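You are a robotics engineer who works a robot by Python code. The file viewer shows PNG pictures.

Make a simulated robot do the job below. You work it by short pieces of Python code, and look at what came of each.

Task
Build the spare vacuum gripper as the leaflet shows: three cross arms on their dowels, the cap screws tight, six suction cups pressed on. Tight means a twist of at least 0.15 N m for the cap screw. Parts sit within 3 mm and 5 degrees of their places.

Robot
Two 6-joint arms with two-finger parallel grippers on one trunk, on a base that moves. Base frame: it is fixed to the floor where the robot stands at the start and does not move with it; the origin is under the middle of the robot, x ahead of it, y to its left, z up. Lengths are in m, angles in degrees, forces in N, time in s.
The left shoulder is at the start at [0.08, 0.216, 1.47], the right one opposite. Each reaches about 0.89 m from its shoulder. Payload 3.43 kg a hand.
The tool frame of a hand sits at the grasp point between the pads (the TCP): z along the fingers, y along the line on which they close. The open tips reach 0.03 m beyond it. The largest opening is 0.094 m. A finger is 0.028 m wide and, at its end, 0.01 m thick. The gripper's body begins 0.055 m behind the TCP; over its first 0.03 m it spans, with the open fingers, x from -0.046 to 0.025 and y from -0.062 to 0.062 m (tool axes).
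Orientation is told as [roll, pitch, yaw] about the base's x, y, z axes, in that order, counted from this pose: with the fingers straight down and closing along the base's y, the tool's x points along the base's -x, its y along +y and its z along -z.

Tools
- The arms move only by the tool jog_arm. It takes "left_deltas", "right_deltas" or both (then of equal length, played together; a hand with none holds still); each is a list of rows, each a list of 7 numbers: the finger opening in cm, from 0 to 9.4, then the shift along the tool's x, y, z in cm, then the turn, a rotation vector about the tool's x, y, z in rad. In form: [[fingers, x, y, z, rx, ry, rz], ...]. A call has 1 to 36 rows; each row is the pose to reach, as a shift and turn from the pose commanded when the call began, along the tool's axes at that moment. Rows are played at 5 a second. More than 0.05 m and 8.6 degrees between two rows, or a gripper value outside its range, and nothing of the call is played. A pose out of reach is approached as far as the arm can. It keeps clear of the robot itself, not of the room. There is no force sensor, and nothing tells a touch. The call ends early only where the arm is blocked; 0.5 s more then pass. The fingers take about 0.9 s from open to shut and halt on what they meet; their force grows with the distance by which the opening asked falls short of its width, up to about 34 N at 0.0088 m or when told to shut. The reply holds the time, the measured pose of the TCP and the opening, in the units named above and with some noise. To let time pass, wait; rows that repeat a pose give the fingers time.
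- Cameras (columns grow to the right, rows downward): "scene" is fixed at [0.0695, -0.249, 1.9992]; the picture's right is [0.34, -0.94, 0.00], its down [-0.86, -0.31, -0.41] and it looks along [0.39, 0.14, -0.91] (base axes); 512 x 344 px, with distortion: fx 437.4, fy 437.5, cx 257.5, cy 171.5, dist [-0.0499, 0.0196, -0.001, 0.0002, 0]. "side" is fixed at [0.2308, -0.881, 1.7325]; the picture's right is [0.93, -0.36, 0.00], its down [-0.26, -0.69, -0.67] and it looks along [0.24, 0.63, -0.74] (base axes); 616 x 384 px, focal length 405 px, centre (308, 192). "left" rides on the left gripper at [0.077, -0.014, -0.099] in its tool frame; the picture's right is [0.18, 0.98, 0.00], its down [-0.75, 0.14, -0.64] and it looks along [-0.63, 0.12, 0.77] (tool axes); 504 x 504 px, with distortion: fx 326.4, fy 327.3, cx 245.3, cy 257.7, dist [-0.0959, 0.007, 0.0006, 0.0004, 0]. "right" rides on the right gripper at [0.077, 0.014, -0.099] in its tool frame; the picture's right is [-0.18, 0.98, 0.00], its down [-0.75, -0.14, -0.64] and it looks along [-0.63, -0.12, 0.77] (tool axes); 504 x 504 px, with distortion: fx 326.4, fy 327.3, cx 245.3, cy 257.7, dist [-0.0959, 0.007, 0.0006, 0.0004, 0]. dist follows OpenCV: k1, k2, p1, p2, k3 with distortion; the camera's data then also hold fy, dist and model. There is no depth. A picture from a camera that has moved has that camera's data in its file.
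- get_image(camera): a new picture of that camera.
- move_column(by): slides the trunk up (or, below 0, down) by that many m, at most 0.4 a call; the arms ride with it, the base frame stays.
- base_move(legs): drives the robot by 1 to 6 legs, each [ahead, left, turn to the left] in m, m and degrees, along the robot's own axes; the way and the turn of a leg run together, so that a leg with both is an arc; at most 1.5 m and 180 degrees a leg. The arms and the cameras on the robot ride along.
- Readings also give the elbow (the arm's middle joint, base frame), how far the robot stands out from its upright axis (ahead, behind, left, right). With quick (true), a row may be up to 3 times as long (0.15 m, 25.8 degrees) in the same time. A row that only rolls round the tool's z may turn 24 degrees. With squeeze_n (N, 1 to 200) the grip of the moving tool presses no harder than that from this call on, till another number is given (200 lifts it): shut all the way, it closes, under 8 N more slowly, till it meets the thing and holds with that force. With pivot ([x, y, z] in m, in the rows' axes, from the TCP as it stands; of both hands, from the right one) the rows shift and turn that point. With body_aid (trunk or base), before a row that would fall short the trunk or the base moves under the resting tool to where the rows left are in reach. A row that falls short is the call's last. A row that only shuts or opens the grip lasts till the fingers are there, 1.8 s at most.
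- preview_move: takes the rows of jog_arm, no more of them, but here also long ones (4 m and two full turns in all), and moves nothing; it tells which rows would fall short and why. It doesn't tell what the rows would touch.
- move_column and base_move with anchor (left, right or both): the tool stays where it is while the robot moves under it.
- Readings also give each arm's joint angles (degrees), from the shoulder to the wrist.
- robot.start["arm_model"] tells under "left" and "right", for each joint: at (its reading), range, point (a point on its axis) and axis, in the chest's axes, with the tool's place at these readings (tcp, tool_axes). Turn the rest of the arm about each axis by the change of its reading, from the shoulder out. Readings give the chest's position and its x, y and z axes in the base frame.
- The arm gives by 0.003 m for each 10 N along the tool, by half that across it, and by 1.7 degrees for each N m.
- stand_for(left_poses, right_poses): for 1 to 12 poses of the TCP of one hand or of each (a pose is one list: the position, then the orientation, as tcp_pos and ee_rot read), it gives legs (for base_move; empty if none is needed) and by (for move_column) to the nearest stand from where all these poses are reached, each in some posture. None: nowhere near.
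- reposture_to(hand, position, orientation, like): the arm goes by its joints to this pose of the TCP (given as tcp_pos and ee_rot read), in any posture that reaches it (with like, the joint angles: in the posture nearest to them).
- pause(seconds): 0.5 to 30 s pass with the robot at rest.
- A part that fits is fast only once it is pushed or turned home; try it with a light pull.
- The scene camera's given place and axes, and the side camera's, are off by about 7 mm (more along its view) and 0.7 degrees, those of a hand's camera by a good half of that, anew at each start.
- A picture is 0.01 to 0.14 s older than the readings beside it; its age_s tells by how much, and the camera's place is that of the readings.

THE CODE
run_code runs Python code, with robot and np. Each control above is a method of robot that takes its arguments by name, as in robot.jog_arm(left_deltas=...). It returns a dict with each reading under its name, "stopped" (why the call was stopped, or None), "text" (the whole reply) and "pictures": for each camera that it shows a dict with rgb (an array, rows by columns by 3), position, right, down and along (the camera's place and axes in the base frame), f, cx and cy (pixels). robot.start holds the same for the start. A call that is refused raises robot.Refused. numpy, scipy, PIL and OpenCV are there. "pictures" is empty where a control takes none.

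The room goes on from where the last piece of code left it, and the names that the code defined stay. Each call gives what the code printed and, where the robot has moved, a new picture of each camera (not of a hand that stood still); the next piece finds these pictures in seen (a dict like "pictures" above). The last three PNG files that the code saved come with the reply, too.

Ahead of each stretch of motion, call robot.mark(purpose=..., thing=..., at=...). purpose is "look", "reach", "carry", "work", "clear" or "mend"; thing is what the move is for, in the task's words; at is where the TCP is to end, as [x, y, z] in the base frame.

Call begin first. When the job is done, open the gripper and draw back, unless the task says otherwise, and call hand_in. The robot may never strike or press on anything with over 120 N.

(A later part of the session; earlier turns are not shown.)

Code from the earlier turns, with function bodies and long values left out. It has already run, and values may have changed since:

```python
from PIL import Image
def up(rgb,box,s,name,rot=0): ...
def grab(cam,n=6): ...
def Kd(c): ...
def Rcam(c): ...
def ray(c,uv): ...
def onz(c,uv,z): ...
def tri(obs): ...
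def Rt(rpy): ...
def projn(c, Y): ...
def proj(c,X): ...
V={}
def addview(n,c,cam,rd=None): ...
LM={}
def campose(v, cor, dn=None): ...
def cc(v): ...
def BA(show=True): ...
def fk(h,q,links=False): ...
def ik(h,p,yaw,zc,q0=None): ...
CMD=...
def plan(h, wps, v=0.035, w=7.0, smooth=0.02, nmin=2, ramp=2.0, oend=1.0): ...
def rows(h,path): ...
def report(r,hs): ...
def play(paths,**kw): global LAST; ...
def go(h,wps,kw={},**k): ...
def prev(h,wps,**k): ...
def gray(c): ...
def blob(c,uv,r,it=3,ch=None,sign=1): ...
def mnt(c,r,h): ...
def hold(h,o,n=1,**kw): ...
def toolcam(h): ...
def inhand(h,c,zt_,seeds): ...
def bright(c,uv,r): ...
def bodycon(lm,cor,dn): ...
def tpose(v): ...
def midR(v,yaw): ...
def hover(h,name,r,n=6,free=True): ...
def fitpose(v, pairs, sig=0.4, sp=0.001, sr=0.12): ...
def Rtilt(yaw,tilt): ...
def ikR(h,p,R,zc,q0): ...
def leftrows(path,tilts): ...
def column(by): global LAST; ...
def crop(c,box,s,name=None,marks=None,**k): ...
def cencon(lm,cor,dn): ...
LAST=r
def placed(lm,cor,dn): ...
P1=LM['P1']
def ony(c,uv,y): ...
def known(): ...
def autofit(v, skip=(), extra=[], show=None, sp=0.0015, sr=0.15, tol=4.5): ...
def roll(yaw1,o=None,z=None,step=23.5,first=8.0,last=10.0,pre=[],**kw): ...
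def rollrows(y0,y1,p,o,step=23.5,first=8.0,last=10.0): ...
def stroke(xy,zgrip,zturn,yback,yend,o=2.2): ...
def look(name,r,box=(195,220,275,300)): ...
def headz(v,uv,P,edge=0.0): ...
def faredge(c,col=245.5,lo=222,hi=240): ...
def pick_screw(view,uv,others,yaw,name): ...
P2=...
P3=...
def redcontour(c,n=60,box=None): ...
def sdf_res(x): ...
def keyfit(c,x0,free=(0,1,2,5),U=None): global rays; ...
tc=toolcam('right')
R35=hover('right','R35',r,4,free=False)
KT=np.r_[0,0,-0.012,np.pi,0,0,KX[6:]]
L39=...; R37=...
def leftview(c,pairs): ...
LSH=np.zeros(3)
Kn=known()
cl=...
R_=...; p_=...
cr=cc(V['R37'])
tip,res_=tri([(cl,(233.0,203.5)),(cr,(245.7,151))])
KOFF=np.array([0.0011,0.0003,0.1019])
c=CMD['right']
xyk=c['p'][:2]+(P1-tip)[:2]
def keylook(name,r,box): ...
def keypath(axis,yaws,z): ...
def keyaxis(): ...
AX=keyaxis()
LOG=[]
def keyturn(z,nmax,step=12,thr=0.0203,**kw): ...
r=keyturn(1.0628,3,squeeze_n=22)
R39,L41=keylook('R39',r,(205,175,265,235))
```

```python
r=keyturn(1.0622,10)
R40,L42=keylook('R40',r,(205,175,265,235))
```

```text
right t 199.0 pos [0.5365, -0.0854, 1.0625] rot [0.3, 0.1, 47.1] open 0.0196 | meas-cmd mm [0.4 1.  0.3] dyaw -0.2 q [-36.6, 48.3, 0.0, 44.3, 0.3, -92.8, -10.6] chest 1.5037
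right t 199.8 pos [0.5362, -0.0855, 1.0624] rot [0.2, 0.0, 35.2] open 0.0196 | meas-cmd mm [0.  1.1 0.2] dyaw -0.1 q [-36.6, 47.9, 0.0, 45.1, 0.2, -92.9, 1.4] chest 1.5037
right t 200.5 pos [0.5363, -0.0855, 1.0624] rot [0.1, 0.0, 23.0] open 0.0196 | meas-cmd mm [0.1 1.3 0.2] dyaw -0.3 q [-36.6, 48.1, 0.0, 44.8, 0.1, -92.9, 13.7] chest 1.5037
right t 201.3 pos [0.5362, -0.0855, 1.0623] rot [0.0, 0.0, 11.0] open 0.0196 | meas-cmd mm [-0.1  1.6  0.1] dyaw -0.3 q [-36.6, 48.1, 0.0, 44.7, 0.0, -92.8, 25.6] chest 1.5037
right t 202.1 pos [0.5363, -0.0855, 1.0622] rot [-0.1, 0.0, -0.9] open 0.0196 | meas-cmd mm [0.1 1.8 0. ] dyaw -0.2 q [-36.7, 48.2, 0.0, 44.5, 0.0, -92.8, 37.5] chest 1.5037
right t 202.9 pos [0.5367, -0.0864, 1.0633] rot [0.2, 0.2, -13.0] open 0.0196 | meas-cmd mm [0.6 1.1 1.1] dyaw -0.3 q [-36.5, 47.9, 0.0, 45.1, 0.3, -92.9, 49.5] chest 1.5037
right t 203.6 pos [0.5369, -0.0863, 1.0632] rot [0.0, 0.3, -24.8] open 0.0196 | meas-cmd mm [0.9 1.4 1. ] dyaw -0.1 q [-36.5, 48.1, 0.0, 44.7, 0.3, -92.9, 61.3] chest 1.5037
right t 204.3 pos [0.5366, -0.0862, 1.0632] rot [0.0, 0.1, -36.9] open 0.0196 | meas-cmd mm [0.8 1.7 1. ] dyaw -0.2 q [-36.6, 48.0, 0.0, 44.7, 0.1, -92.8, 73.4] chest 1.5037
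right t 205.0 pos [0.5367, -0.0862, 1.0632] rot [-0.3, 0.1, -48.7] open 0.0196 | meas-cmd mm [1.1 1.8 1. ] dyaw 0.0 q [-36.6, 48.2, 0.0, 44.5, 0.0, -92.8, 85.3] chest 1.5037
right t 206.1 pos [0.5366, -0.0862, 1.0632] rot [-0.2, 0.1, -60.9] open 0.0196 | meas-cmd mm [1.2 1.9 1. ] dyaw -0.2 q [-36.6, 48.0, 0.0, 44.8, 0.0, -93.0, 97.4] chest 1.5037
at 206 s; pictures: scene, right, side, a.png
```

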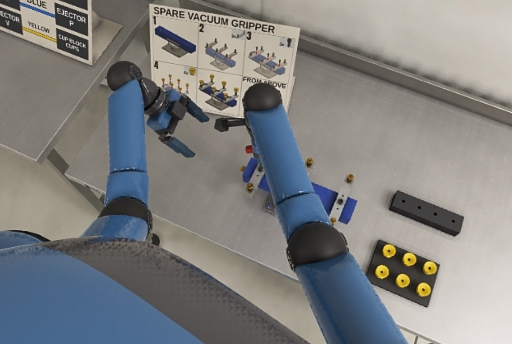

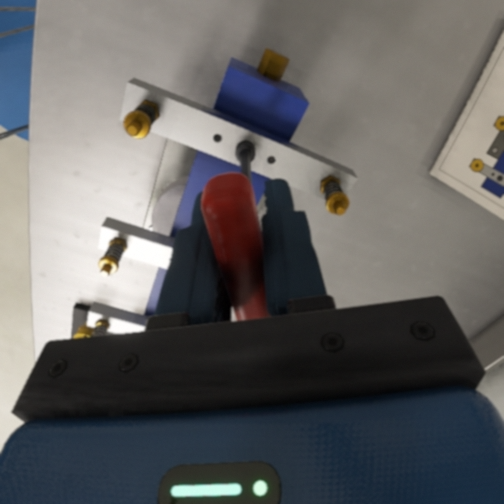

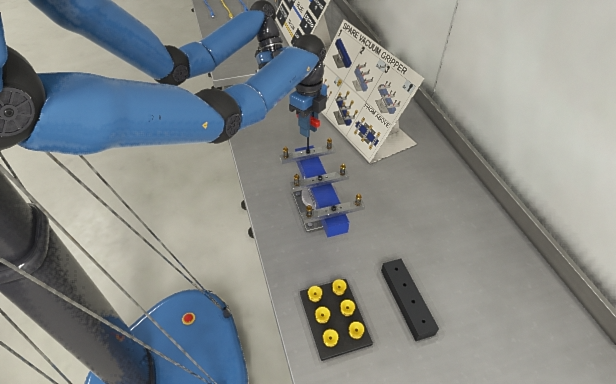

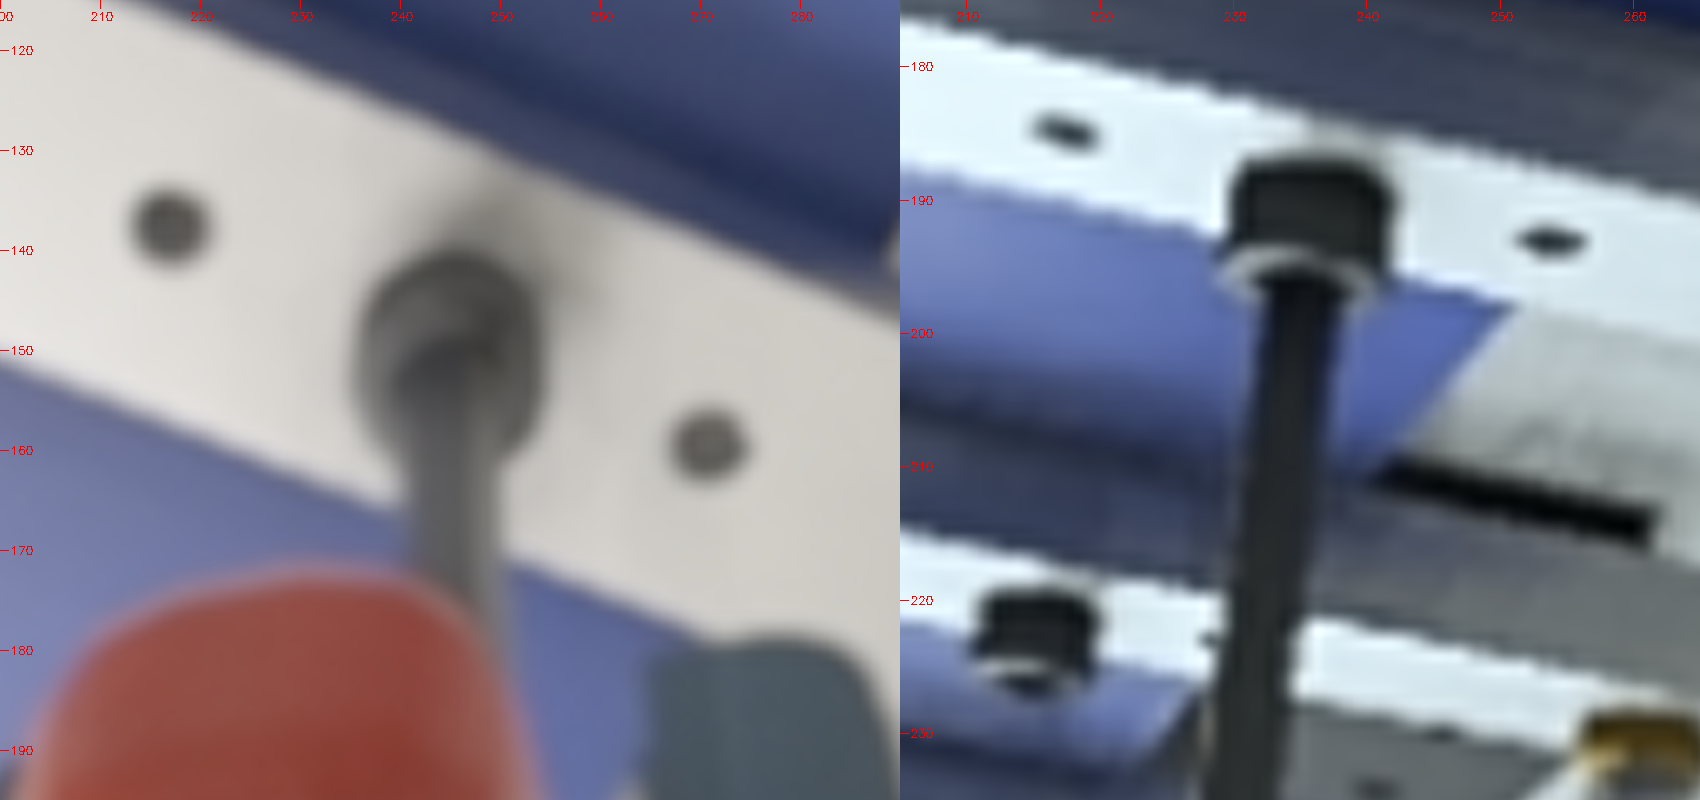

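```python
r=keyturn(1.0618,6)
R41,L43=keylook('R41',r,(205,175,265,235))
```

```text
right t 207.0 pos [0.5365, -0.0862, 1.0632] rot [-0.1, 0.0, -72.6] open 0.0196 | meas-cmd mm [1.3 1.9 1.4] dyaw 0.1 q [-36.6, 48.0, 0.0, 44.8, 0.0, -93.0, 109.3] chest 1.5037
right t 207.8 pos [0.5365, -0.0874, 1.0636] rot [0.2, -0.1, -84.5] open 0.0196 | meas-cmd mm [1.6 0.7 1.8] dyaw 0.2 q [-36.7, 47.8, 0.0, 45.2, -0.1, -93.0, 121.1] chest 1.5037
right t 208.6 pos [0.5364, -0.0874, 1.0636] rot [-0.1, -0.2, -96.2] open 0.0201 | meas-cmd mm [1.7 0.6 1.8] dyaw 0.5 q [-36.7, 48.0, 0.0, 44.9, 0.0, -93.0, 132.9] chest 1.5037
right t 209.5 pos [0.5363, -0.0875, 1.0636] rot [-0.2, 0.1, -108.3] open 0.0201 | meas-cmd mm [1.8 0.4 1.8] dyaw 0.4 q [-36.6, 47.8, 0.0, 45.2, 0.1, -93.1, 144.9] chest 1.5037
right t 210.3 pos [0.5361, -0.0874, 1.0636] rot [0.0, -0.1, -120.3] open 0.0201 | meas-cmd mm [1.8 0.4 1.8] dyaw 0.4 q [-36.7, 47.9, 0.0, 45.1, 0.1, -93.1, 156.8] chest 1.5037
right t 211.0 pos [0.536, -0.0872, 1.0636] rot [-0.1, 0.0, -132.4] open 0.0202 | meas-cmd mm [1.8 0.4 1.8] dyaw 0.3 q [-36.7, 47.9, 0.0, 45.1, 0.1, -93.1, 169.0] chest 1.5037
at 211 s; pictures: scene, right, side, a.png
```

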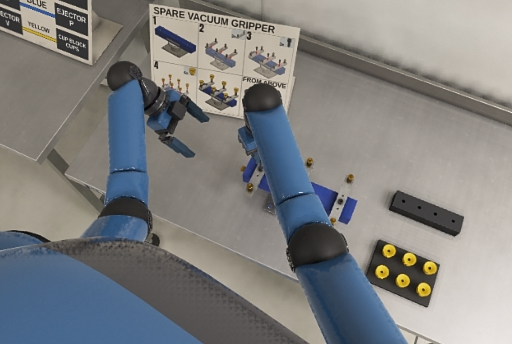

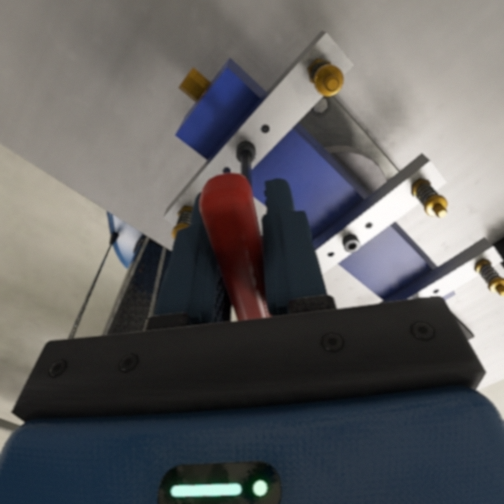

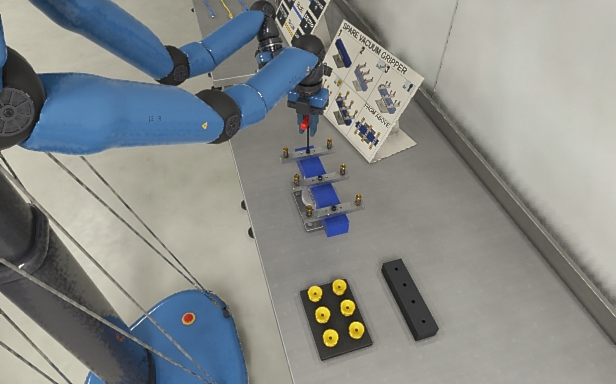

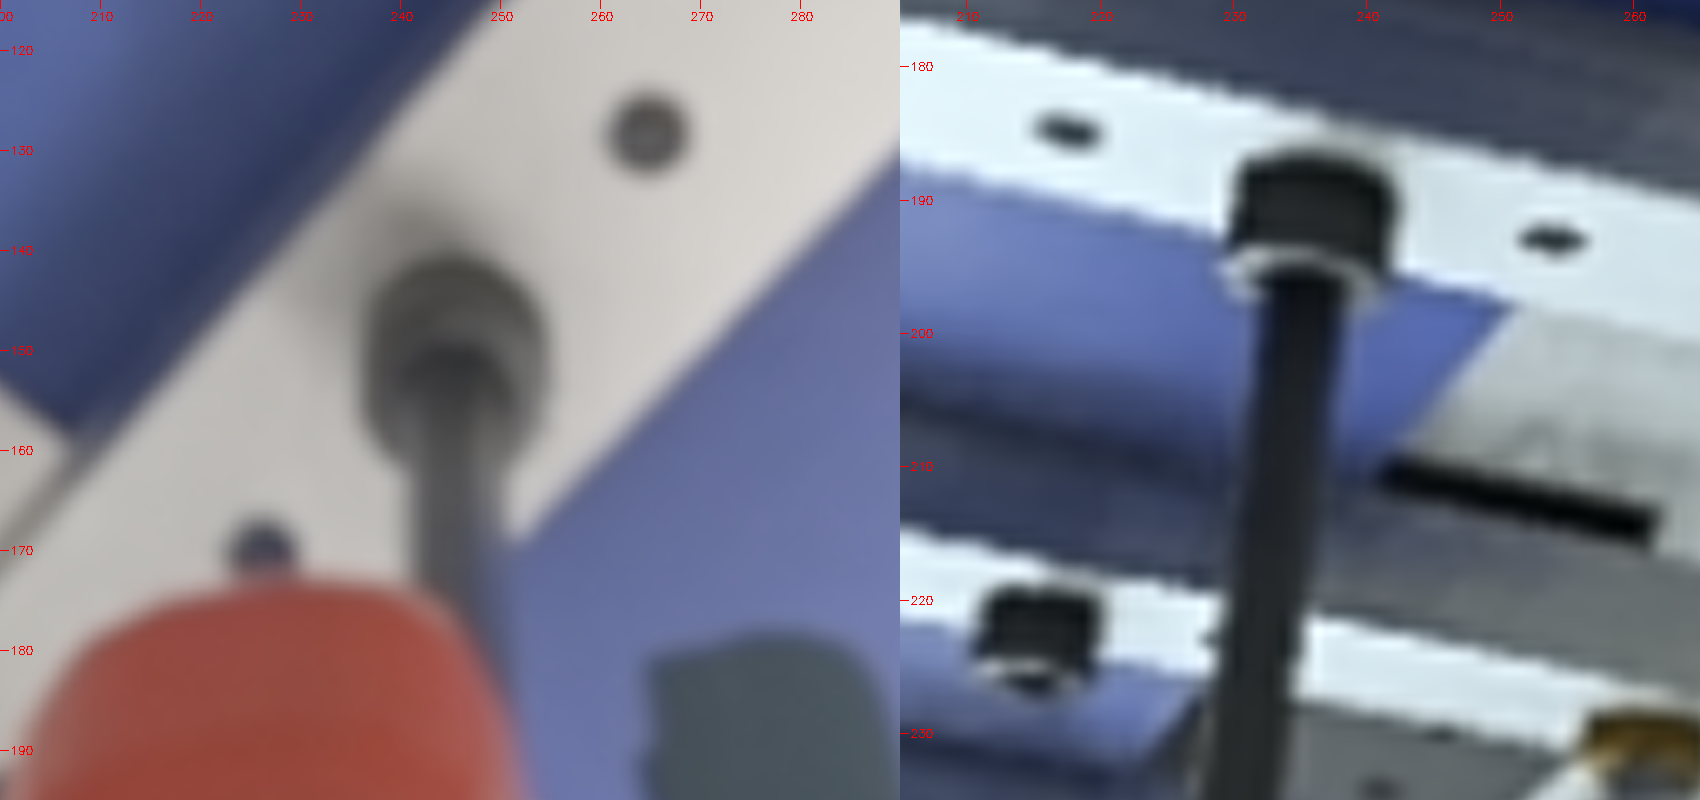

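```python
def key_transfer(Pn,e,yaw1,zup=1.078,zh=1.073):
    c=CMD['right'];y0=c['yaw'];z0=c['p'][2]
    pre=keypath(AX,[y0+1.0],z0+0.002)+keypath(AX,[y0+1.5],z0+0.007)+keypath(AX,[y0+2],z0+0.012)
    sv=dict(c);c.update(p=pre[-1][:3].copy(),yaw=float(pre[-1][3]))
    t=Pn[:2]-e[:2]-(Rt([0,0,yaw1])@KOFF)[:2]; a=pre[-1]
    p=plan('right',[(a[0],a[1]-.003,zup,a[3]+15,0),(t[0],t[1]+.003,zup,yaw1-10,0),(t[0],t[1],zh-e[2],yaw1,0)],v=0.02,w=19,smooth=0.006)
    c.update(sv); path=pre+p
    pv=robot.preview_move(right_deltas=rows('right',path)); print(len(path),pv['text'])
    if 'short' in pv['text']: return None
    return play({'right':path},quick=True)
robot.mark(purpose='carry',thing='hex key',at=[P2[0],P2[1],1.063])
r=key_transfer(P2,np.array([0.001,0.0004,0.0]),130)
if r:
    R42,L44=keylook('R42',r,(185,200,245,260))
```

```text
19 every row is in reach
right t 215.2 pos [0.5281, -0.1955, 1.0742] rot [0.2, 0.0, 129.9] open 0.0201 | meas-cmd mm [1.3 0.1 1.2] dyaw -0.1 q [-28.1, 33.9, 0.0, 72.7, 0.0, -106.7, -101.7] chest 1.5037
at 215 s; pictures: scene, right, side, a.png
```

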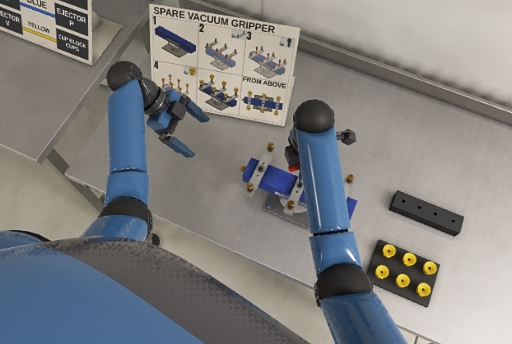

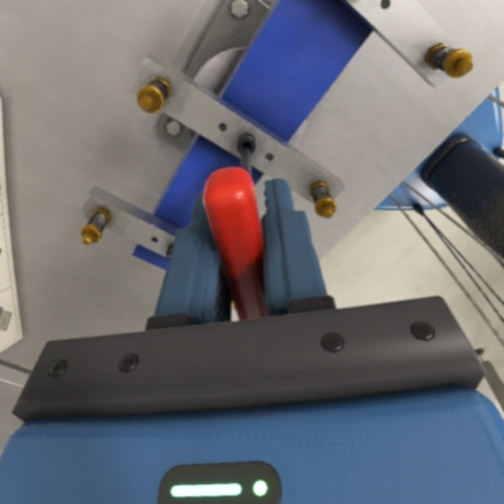

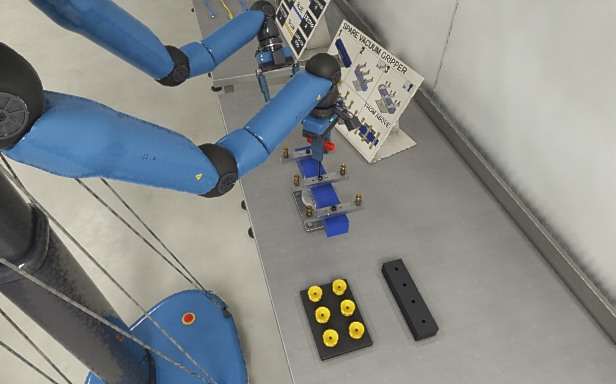

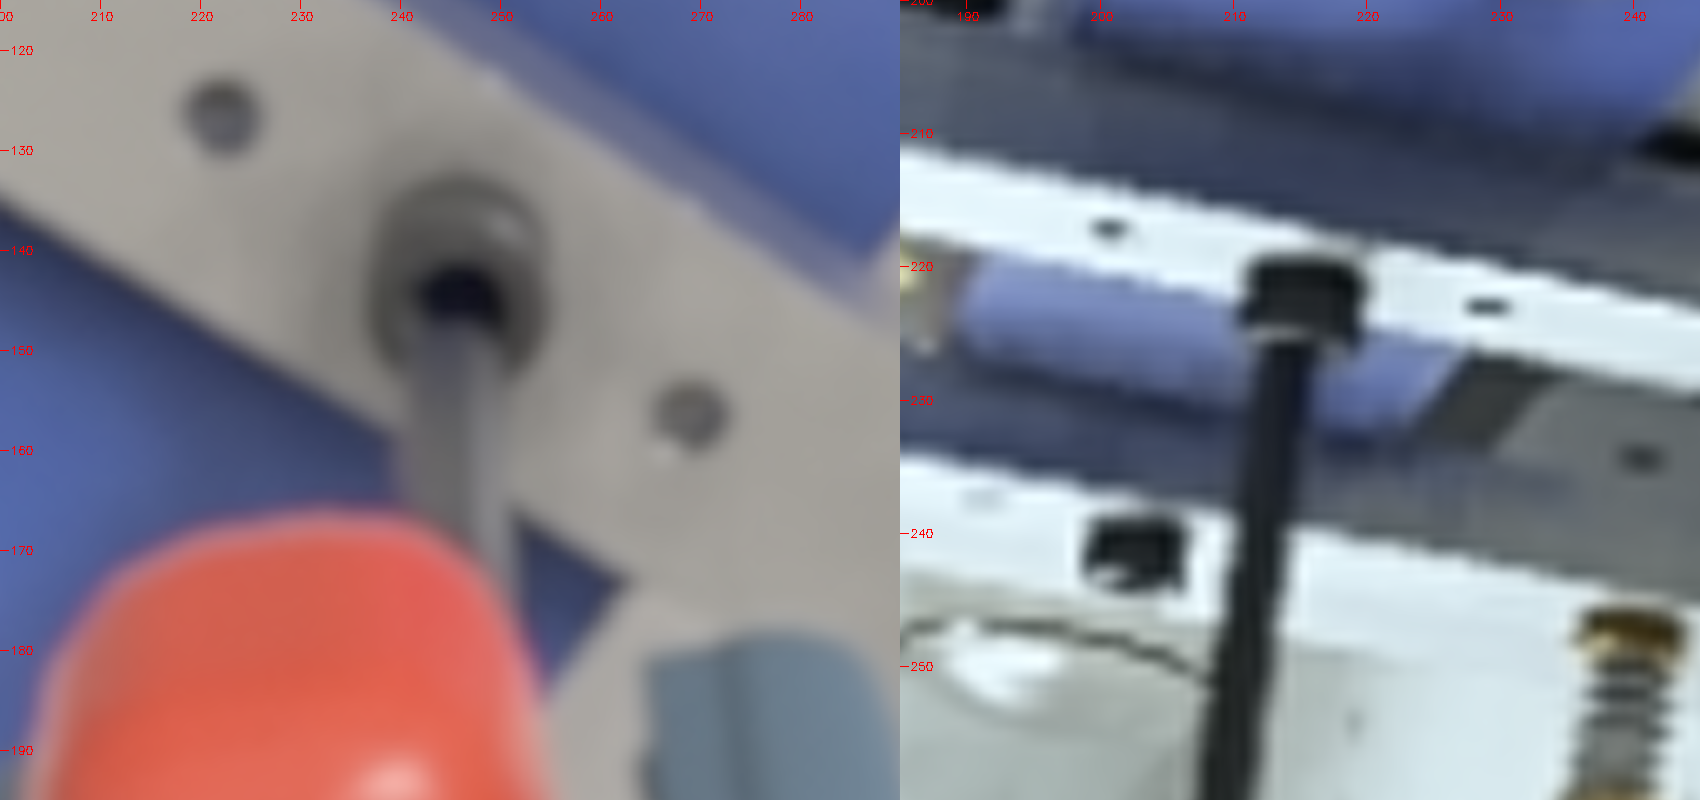

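```python
def keyinhand(c_):
    t_=dict(tc);t_['f64']=c_['f64'];U=redcontour(t_,140);U=U[(U[:,1]<235)]
    return keyfit(t_,KT,(0,2,5),U)
for n,c_ in (('R35',R35),('R37',R37),('R39',R39),('R40',R40),('R41',R41),('R42',R42)):
    kt=keyinhand(c_);print(n,kt[:3]*1000,np.degrees(kt[5]))
Image.fromarray(np.hstack([crop(c_,(190,130,290,330),4.5,grid=10,gamma=.6) for c_ in (R37,R40,R41,R42)])).save('a.png')
cl=leftview(L44,[(Kn['P1n'],blob(L44,(217.5,185),4)[0]),(Kn['P1f'],blob(L44,(253.7,193.1),4)[0]),(Kn['P2f'],blob(L44,(229.1,223),3)[0]),(Kn['P2n'],blob(L44,(200.7,217.2),3)[0])])
V['R42']['open']=0.02
p_,R_=fitpose(V['R42'],[(Kn['P2f'],blob(R42,(222.3,126.7),7)[0]),(Kn['P2n'],(269,156.5)),(Kn['P3n'],blob(R42,(385.5,3.5),7)[0])][:2],sp=0.0008,sr=.12)
cr=cc(V['R42']);print(p_,p_-CMD['right']['p'],proj(cr,P2+[0,0,.0084]),proj(cl,P2+[0,0,.0084]))
crop(L44,(180,205,250,325),11,'b.png',gamma=.8)
```

```text
rms 0.6 -0.15
R35 [  0.9349   0.     -12.9724] 0.528686185748658
rms 0.27 -0.01
R37 [  0.2164   0.     -11.2553] 0.4120676828218661
rms 0.56 -0.09
R39 [ -0.4809   0.     -10.15  ] -0.4512197563725897
rms 0.64 -0.14
R40 [-1.5547  0.     -8.8886] -1.3378959824953616
rms 0.75 -0.21
R41 [-1.4088  0.     -9.0395] -1.9460207575671098
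rms 0.46 0.1
R42 [-0.0225  0.     -7.4929] 0.641444785708694
fit dn [ 0.93  1.62 -0.56] [-0.13  0.02  0.16] res px [-0.2 -0.3  0.1 -0.1  0.1 -0.   0.1  0.8]
fit dn [0.05 0.93 0.29] [ 0.04 -0.   -0.01] res px [-0.  -0.  -0.   0.1]
[ 0.5282 -0.1946  1.0745] [0.0013 0.0011 0.0015] [[246.332  146.4626]] [[214.3539 226.103 ]]
at 215 s; pictures: a.png, b.png
```

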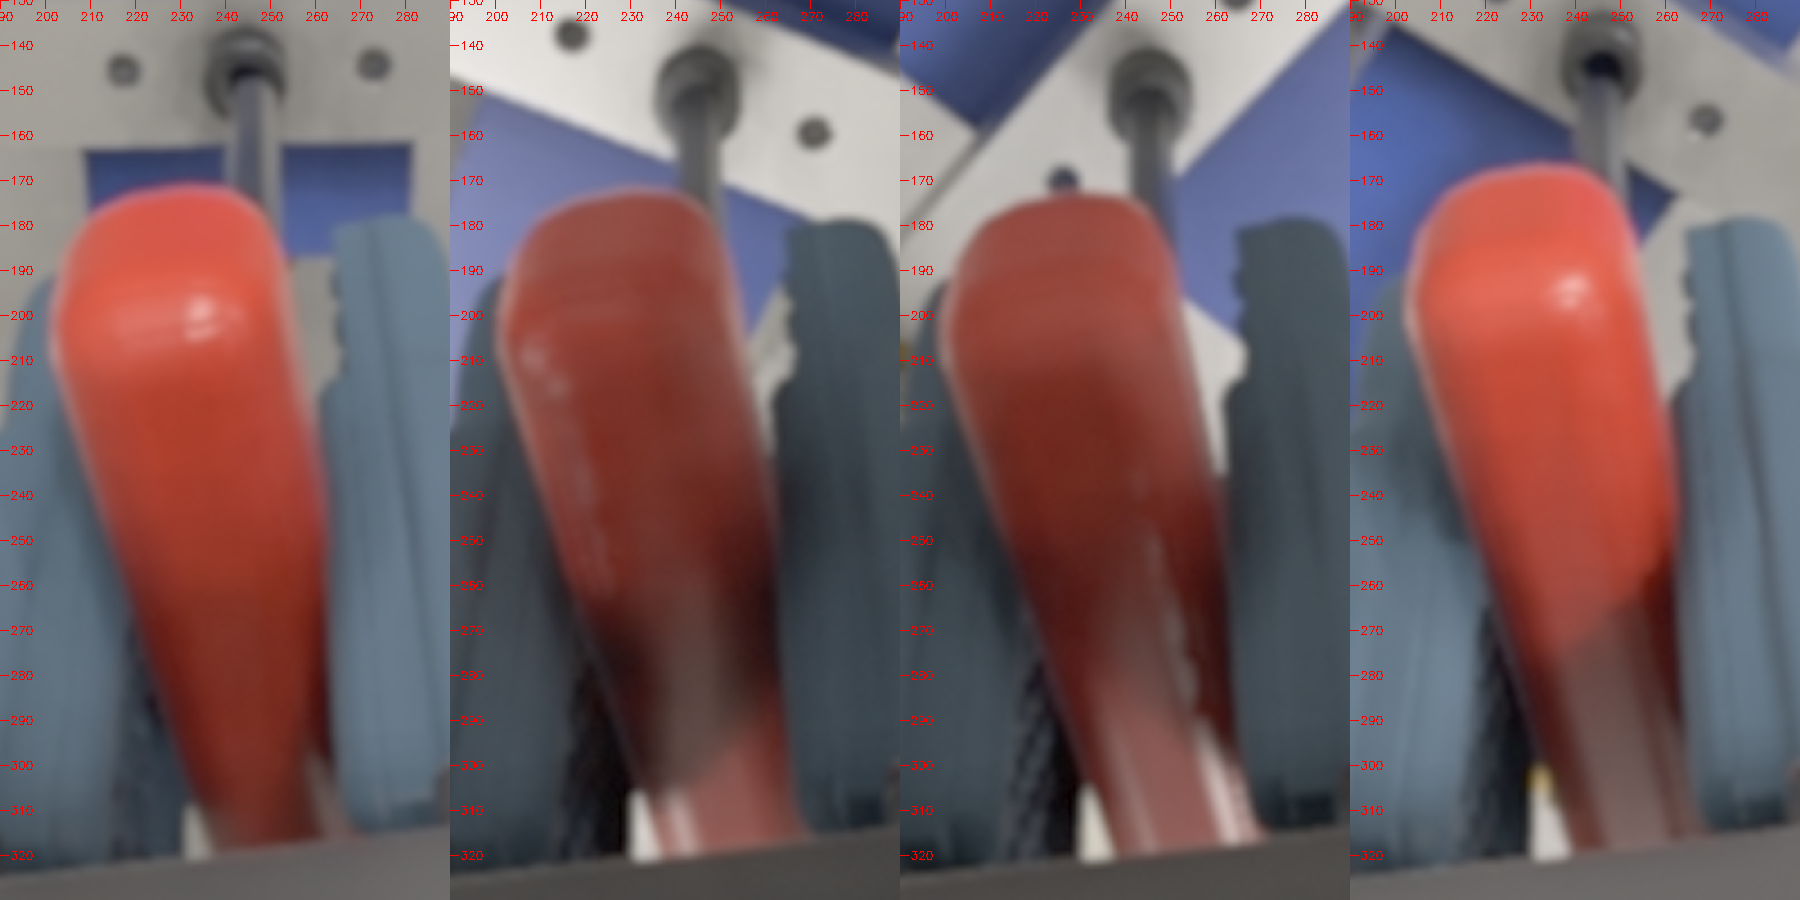

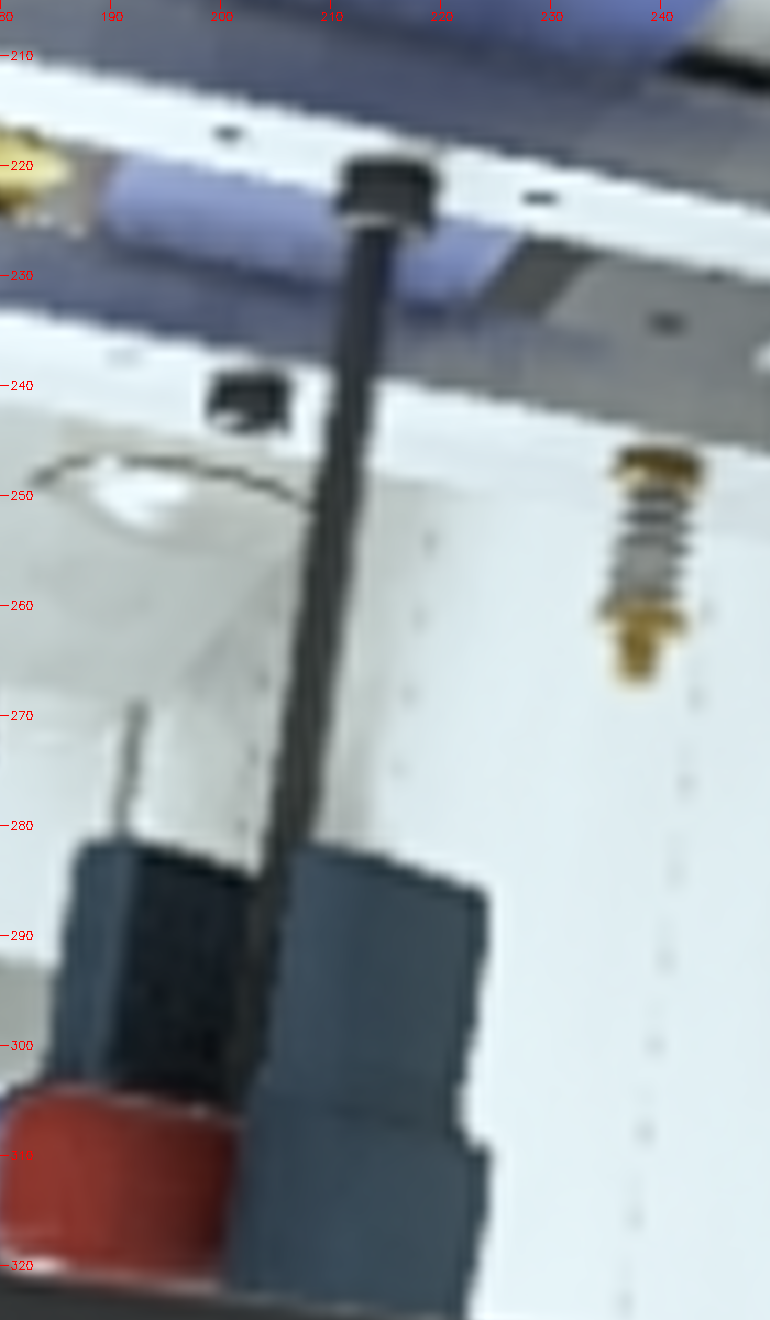

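```python
tip=onz(cr,(245.3,151.2),0.968);print(tip-P2,R_.T@(tip-p_),ony(cl,(213.9,228),tip[1])-P2,ony(cl,(207.0,279),tip[1])-P2)
KOFF=R_.T@(tip-p_)
c=CMD['right'];xyk=c['p'][:2]+(P2-tip)[:2]
r=play({'right':[np.r_[xyk,z,130,0] for z in (1.073,1.0715,1.0695,1.0675)]},squeeze_n=200)
R43,L45=keylook('R43',r,(185,200,245,260))
```

```text
[-0.0006  0.0024  0.0107] [-0.0007 -0.0004  0.1065] [-0.0004  0.0024  0.0118] [0.0002 0.0024 0.0788]
right t 216.3 pos [0.5283, -0.1964, 1.0693] rot [0.2, 0.0, 129.9] open 0.0194 | meas-cmd mm [0.9 1.6 1.8] dyaw -0.1 q [-27.9, 33.9, 0.0, 72.1, 0.0, -106.1, -102.0] chest 1.5038
at 216 s; pictures: scene, right, side, a.png
```

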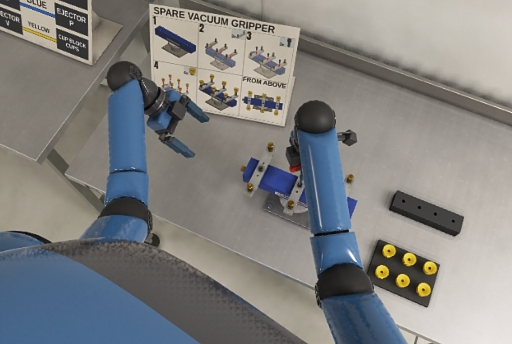

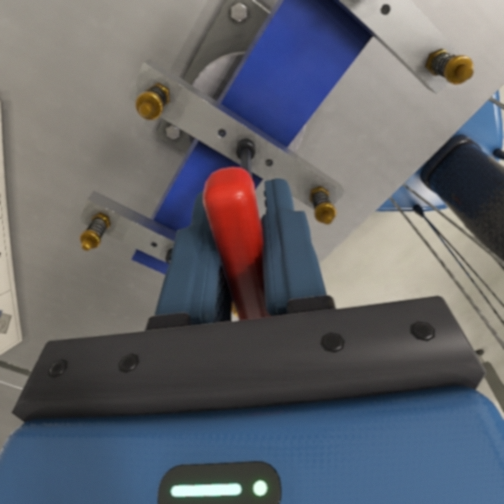

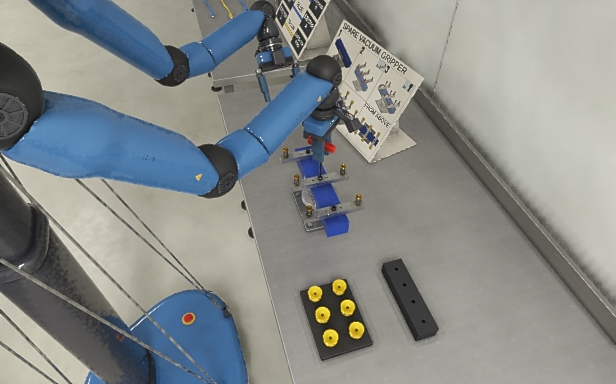

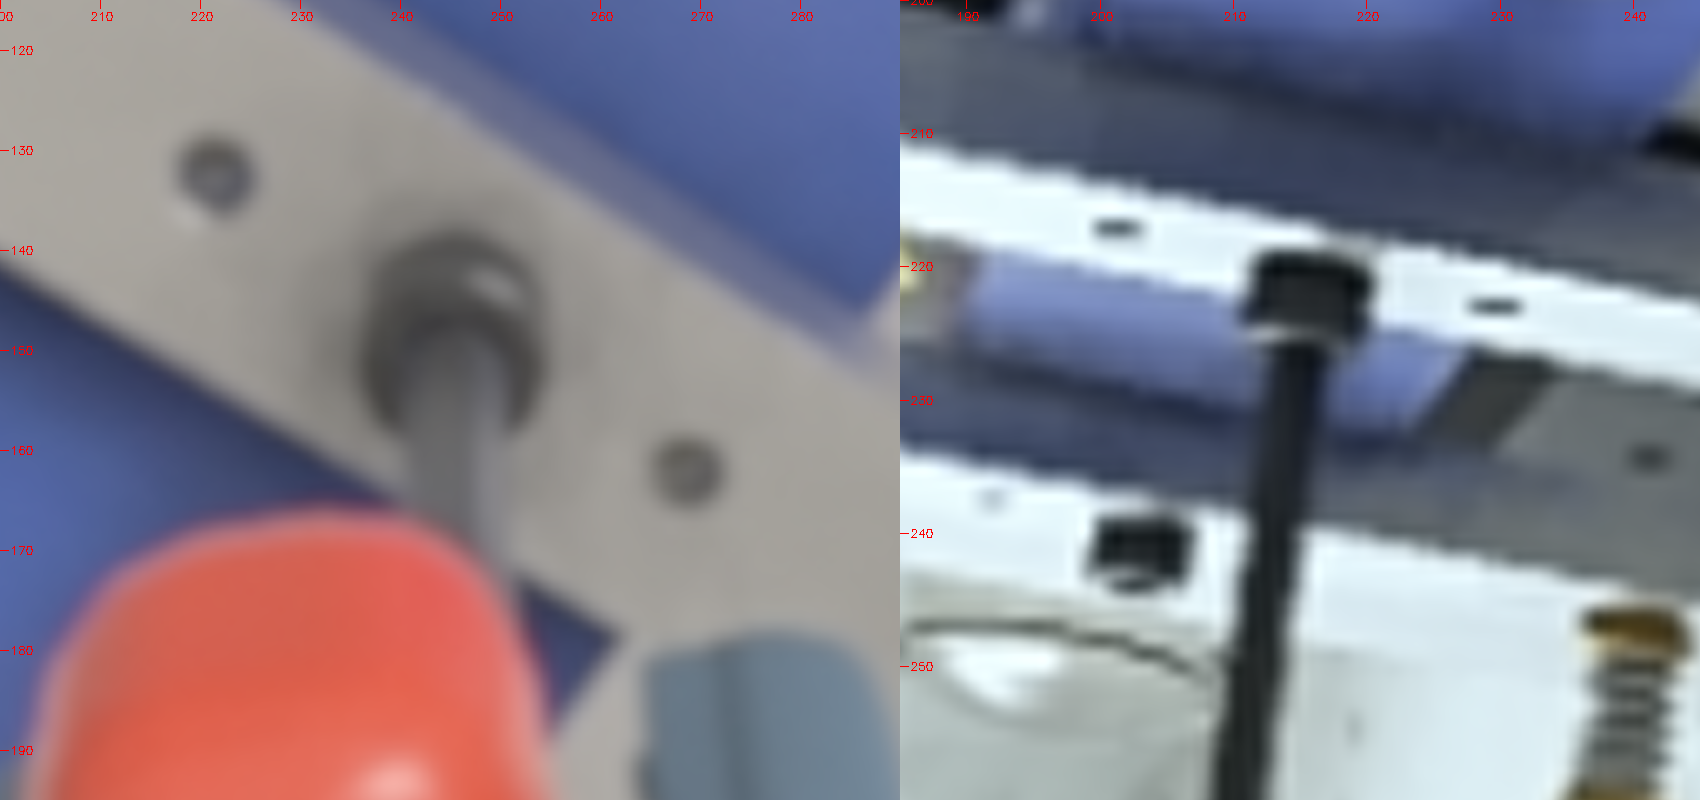

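```python
def lag(r): return (r['right_ee_rot'][2]-CMD['right']['yaw']+180)%360-180
def tighten(z,sweep,ymin,step=16,thr=0.25):
    y_=CMD['right']['yaw']; n=int(round(sweep/8))
    r=play({'right':keypath(AX,[y_-3]+list(y_-3-8*np.arange(1,n+1)),z)})
    while lag(r)<thr and not r['stopped'] and CMD['right']['yaw']-step>=ymin:
        y_=CMD['right']['yaw']; r=play({'right':keypath(AX,[y_-step/2,y_-step],z)})
    return r
AX=keyaxis()
robot.mark(purpose='work',thing='cap screw',at=[P2[0],P2[1],1.0665])
r=tighten(1.0652,128,-140)
R44,L46=keylook('R44',r,(185,200,245,260))
Image.fromarray(np.hstack([crop(c_,(190,130,290,330),4.5,grid=10,gamma=.6) for c_ in (R43,R44)])).save('b.png')
```

```text
right t 220.1 pos [0.5277, -0.1964, 1.0661] rot [-0.2, 0.3, -0.9] open 0.0194 | meas-cmd mm [1.2 0.3 0.9] dyaw 0.1 q [-28.0, 33.8, 0.0, 71.5, 0.0, -105.6, 28.9] chest 1.5037
right t 220.8 pos [0.5278, -0.1964, 1.0661] rot [-0.2, 0.3, -17.0] open 0.0194 | meas-cmd mm [1.1 0.2 0.9] dyaw 0.0 q [-28.0, 33.8, 0.0, 71.5, 0.0, -105.6, 44.9] chest 1.5037
right t 221.5 pos [0.5279, -0.1966, 1.0661] rot [-0.1, 0.4, -32.6] open 0.0194 | meas-cmd mm [ 1.  -0.2  0.9] dyaw 0.4 q [-27.9, 33.7, 0.0, 71.7, 0.2, -105.6, 60.5] chest 1.5037
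at 221 s; pictures: scene, right, side, a.png, b.png
```

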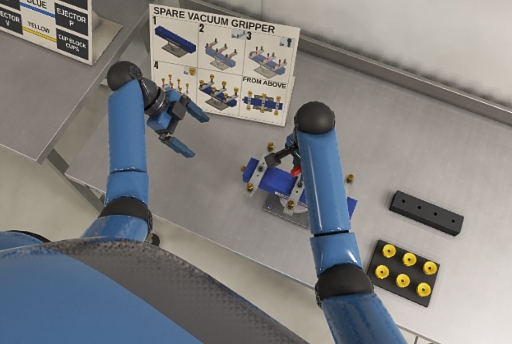

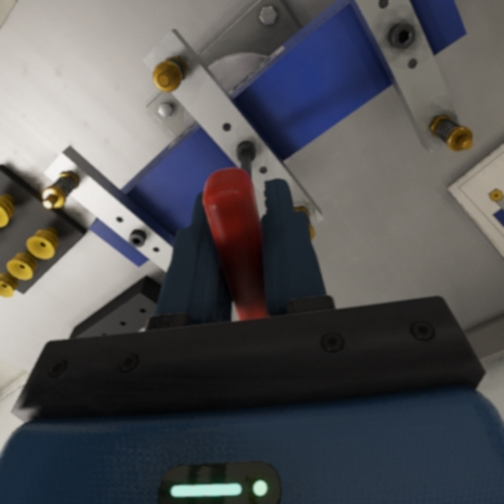

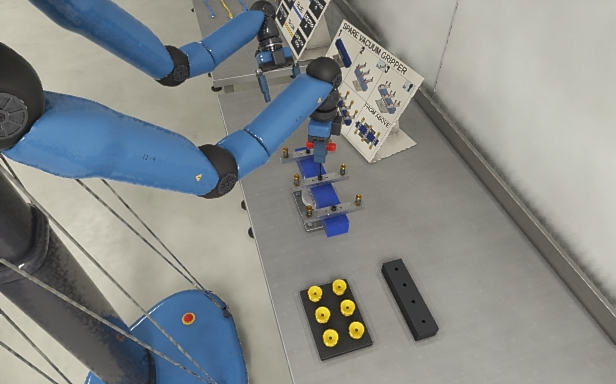

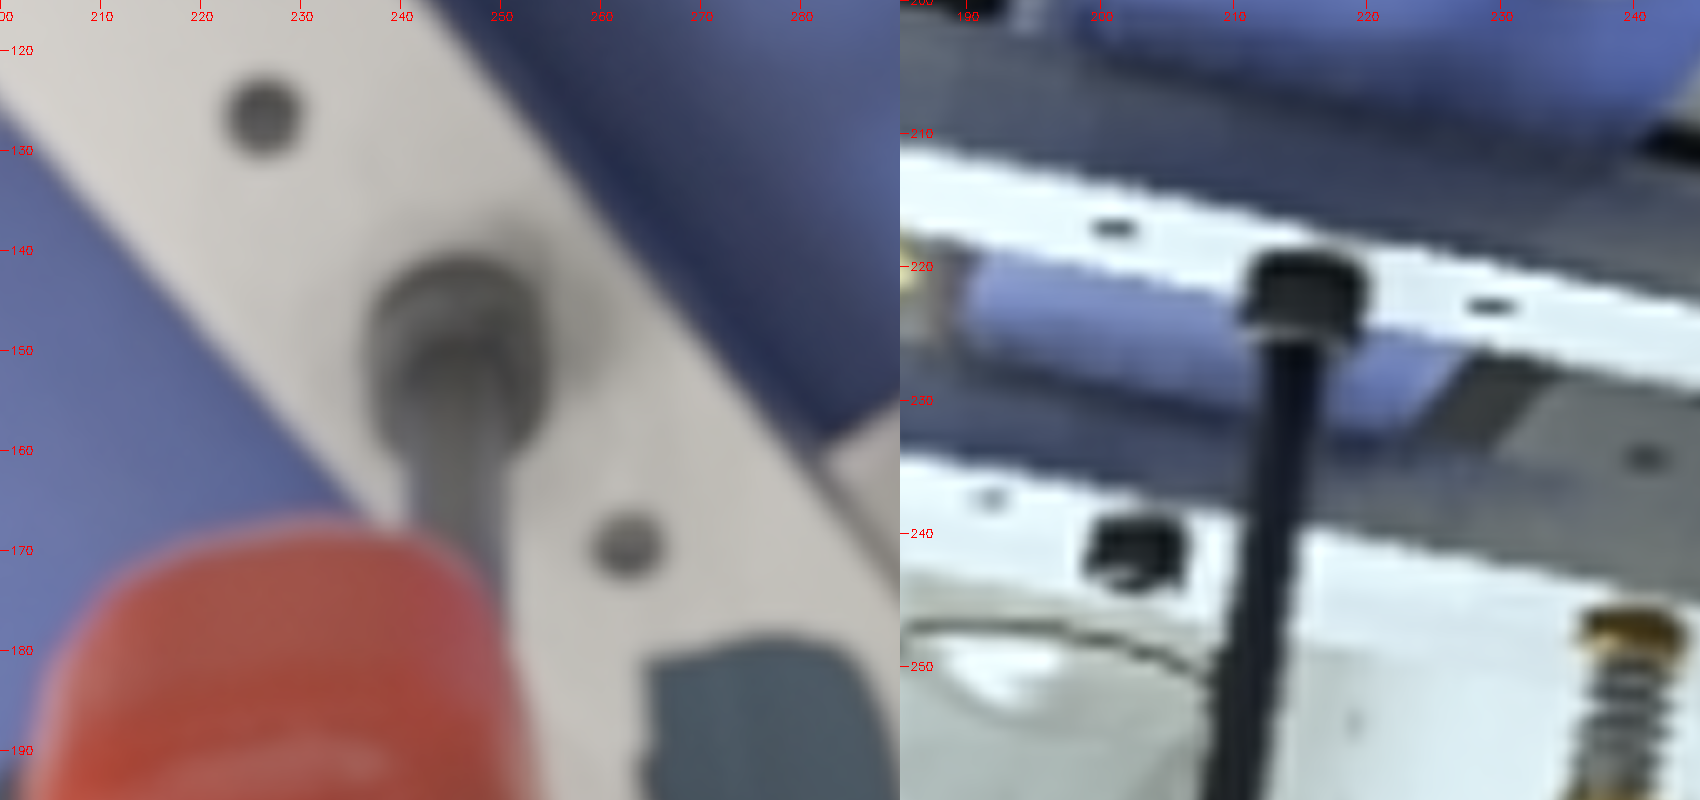

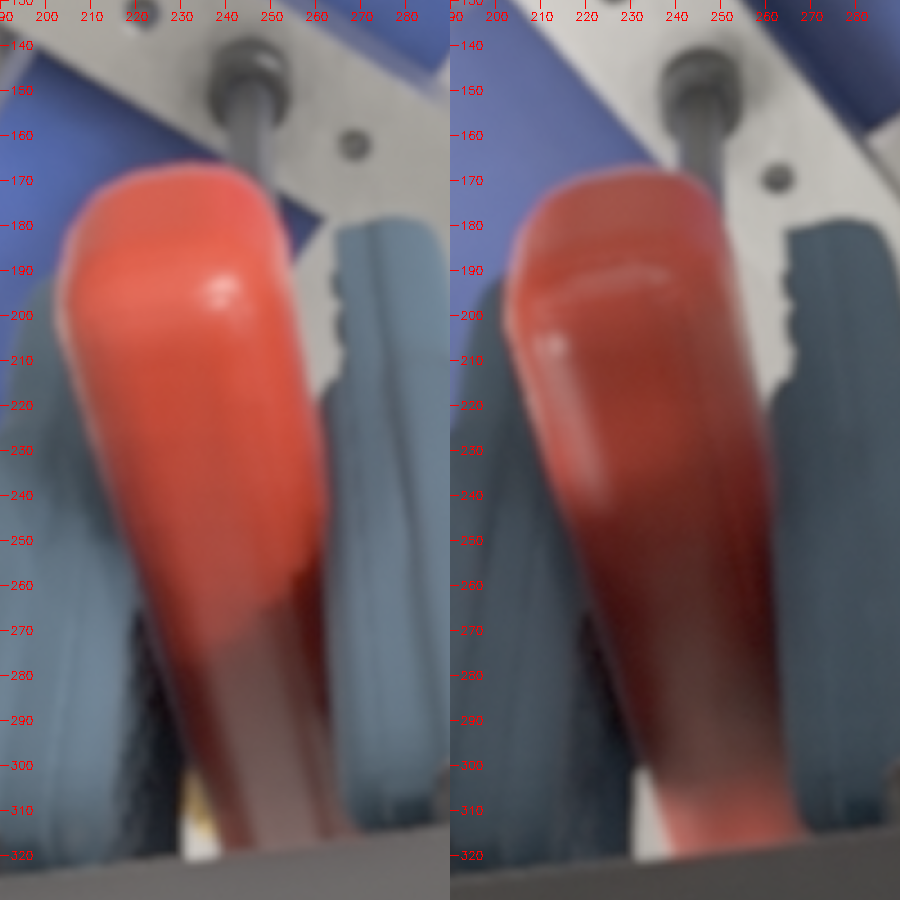

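```python
y_=CMD['right']['yaw']; r=play({'right':keypath(AX,[y_-7,y_-14],1.0652)})
R45=hover('right','R45',r,6,free=False)
def handle_edge(c_):
    a=c_['f64'];m=(a[...,0]-0.5*(a[...,1]+a[...,2]))/(a.sum(2)/3+20);out=[]
    for row in (200,210,220):
        s_=m[row-2:row+3,190:225].mean(0);lo,hi=s_[:5].mean(),s_[-6:].mean();i=np.argmax(s_>(lo+hi)/2);out.append(190+i-1+((lo+hi)/2-s_[i-1])/(s_[i]-s_[i-1]))
    return np.round(out,2)
for n,c_ in (('R37',R37),('R39',R39),('R40',R40),('R41',R41),('R42',R42),('R43',R43),('R44',R44),('R45',R45)): print(n,handle_edge(c_))
```

```text
right t 222.2 pos [0.5281, -0.1967, 1.0661] rot [-0.1, 0.3, -46.6] open 0.0194 | meas-cmd mm [ 1.  -0.3  0.9] dyaw 0.4 q [-27.8, 33.7, 0.0, 71.6, 0.3, -105.5, 74.5] chest 1.5037
R37 [202.24 203.21 206.11]
R39 [201.09 202.59 205.29]
R40 [200.84 202.1  205.16]
R41 [200.88 201.62 203.84]
R42 [203.56 206.32 209.15]
R43 [203.51 206.29 209.06]
R44 [202.03 203.94 207.16]
R45 [202.24 203.86 206.74]
at 222 s; pictures: scene, right, side
```

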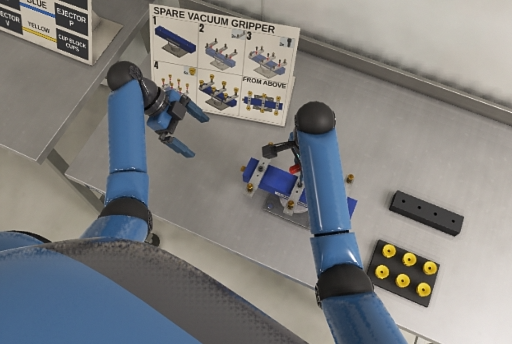

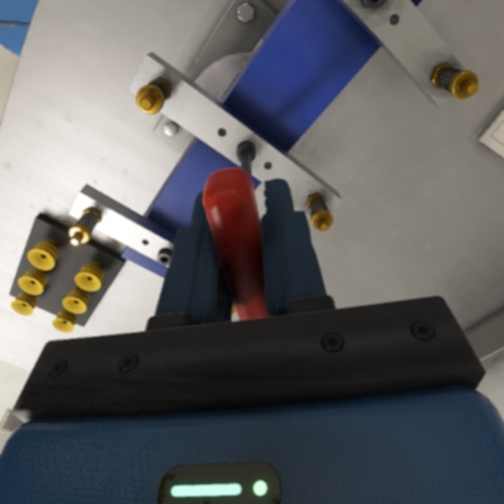

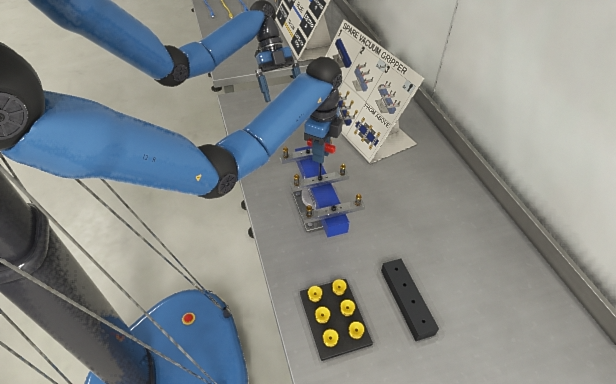

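```python
def key_transfer(Pn,e,yaw1,zup=1.083,zh=1.0775):
    c=CMD['right'];y0=c['yaw'];z0=c['p'][2]
    pre=keypath(AX,[y0+3.0],z0+0.001)+keypath(AX,[y0+4],z0+0.004)+keypath(AX,[y0+4],z0+0.009)+keypath(AX,[y0+4.5],z0+0.014)
    sv=dict(c);c.update(p=pre[-1][:3].copy(),yaw=float(pre[-1][3]))
    t=Pn[:2]-e[:2]-(Rt([0,0,yaw1])@KOFF)[:2]; a=pre[-1]
    p=plan('right',[(a[0],a[1]-.003,zup,a[3]+12,0),(t[0],t[1]+.003,zup-0.002,yaw1-8,0),(t[0],t[1],zh-e[2],yaw1,0)],v=0.02,w=16,smooth=0.006)
    c.update(sv); path=pre+p
    pv=robot.preview_move(right_deltas=rows('right',path)); print(len(path),pv['text'])
    if 'short' in pv['text']: return None
    return play({'right':path},quick=True)
KOFF[:2]=[-0.0002,0.0]
robot.mark(purpose='carry',thing='hex key',at=[P3[0],P3[1],1.066])
r=key_transfer(P3,np.array([0.0008,0.001,0.0008]),122)
if r:
    R46,L47=keylook('R46',r,(175,220,235,280)); print(keyinhand(R46)[:3]*1000)
```

```text
17 every row is in reach
right t 225.9 pos [0.5215, -0.3067, 1.077] rot [0.3, -0.1, 121.5] open 0.0194 | meas-cmd mm [1.5 0.6 0.3] dyaw -0.5 q [-17.1, 25.9, 0.0, 86.7, 0.0, -112.9, -104.5] chest 1.5037
rms 0.37 0.09
[ 0.2215  0.     -8.0052]
at 226 s; pictures: scene, right, side, a.png
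```

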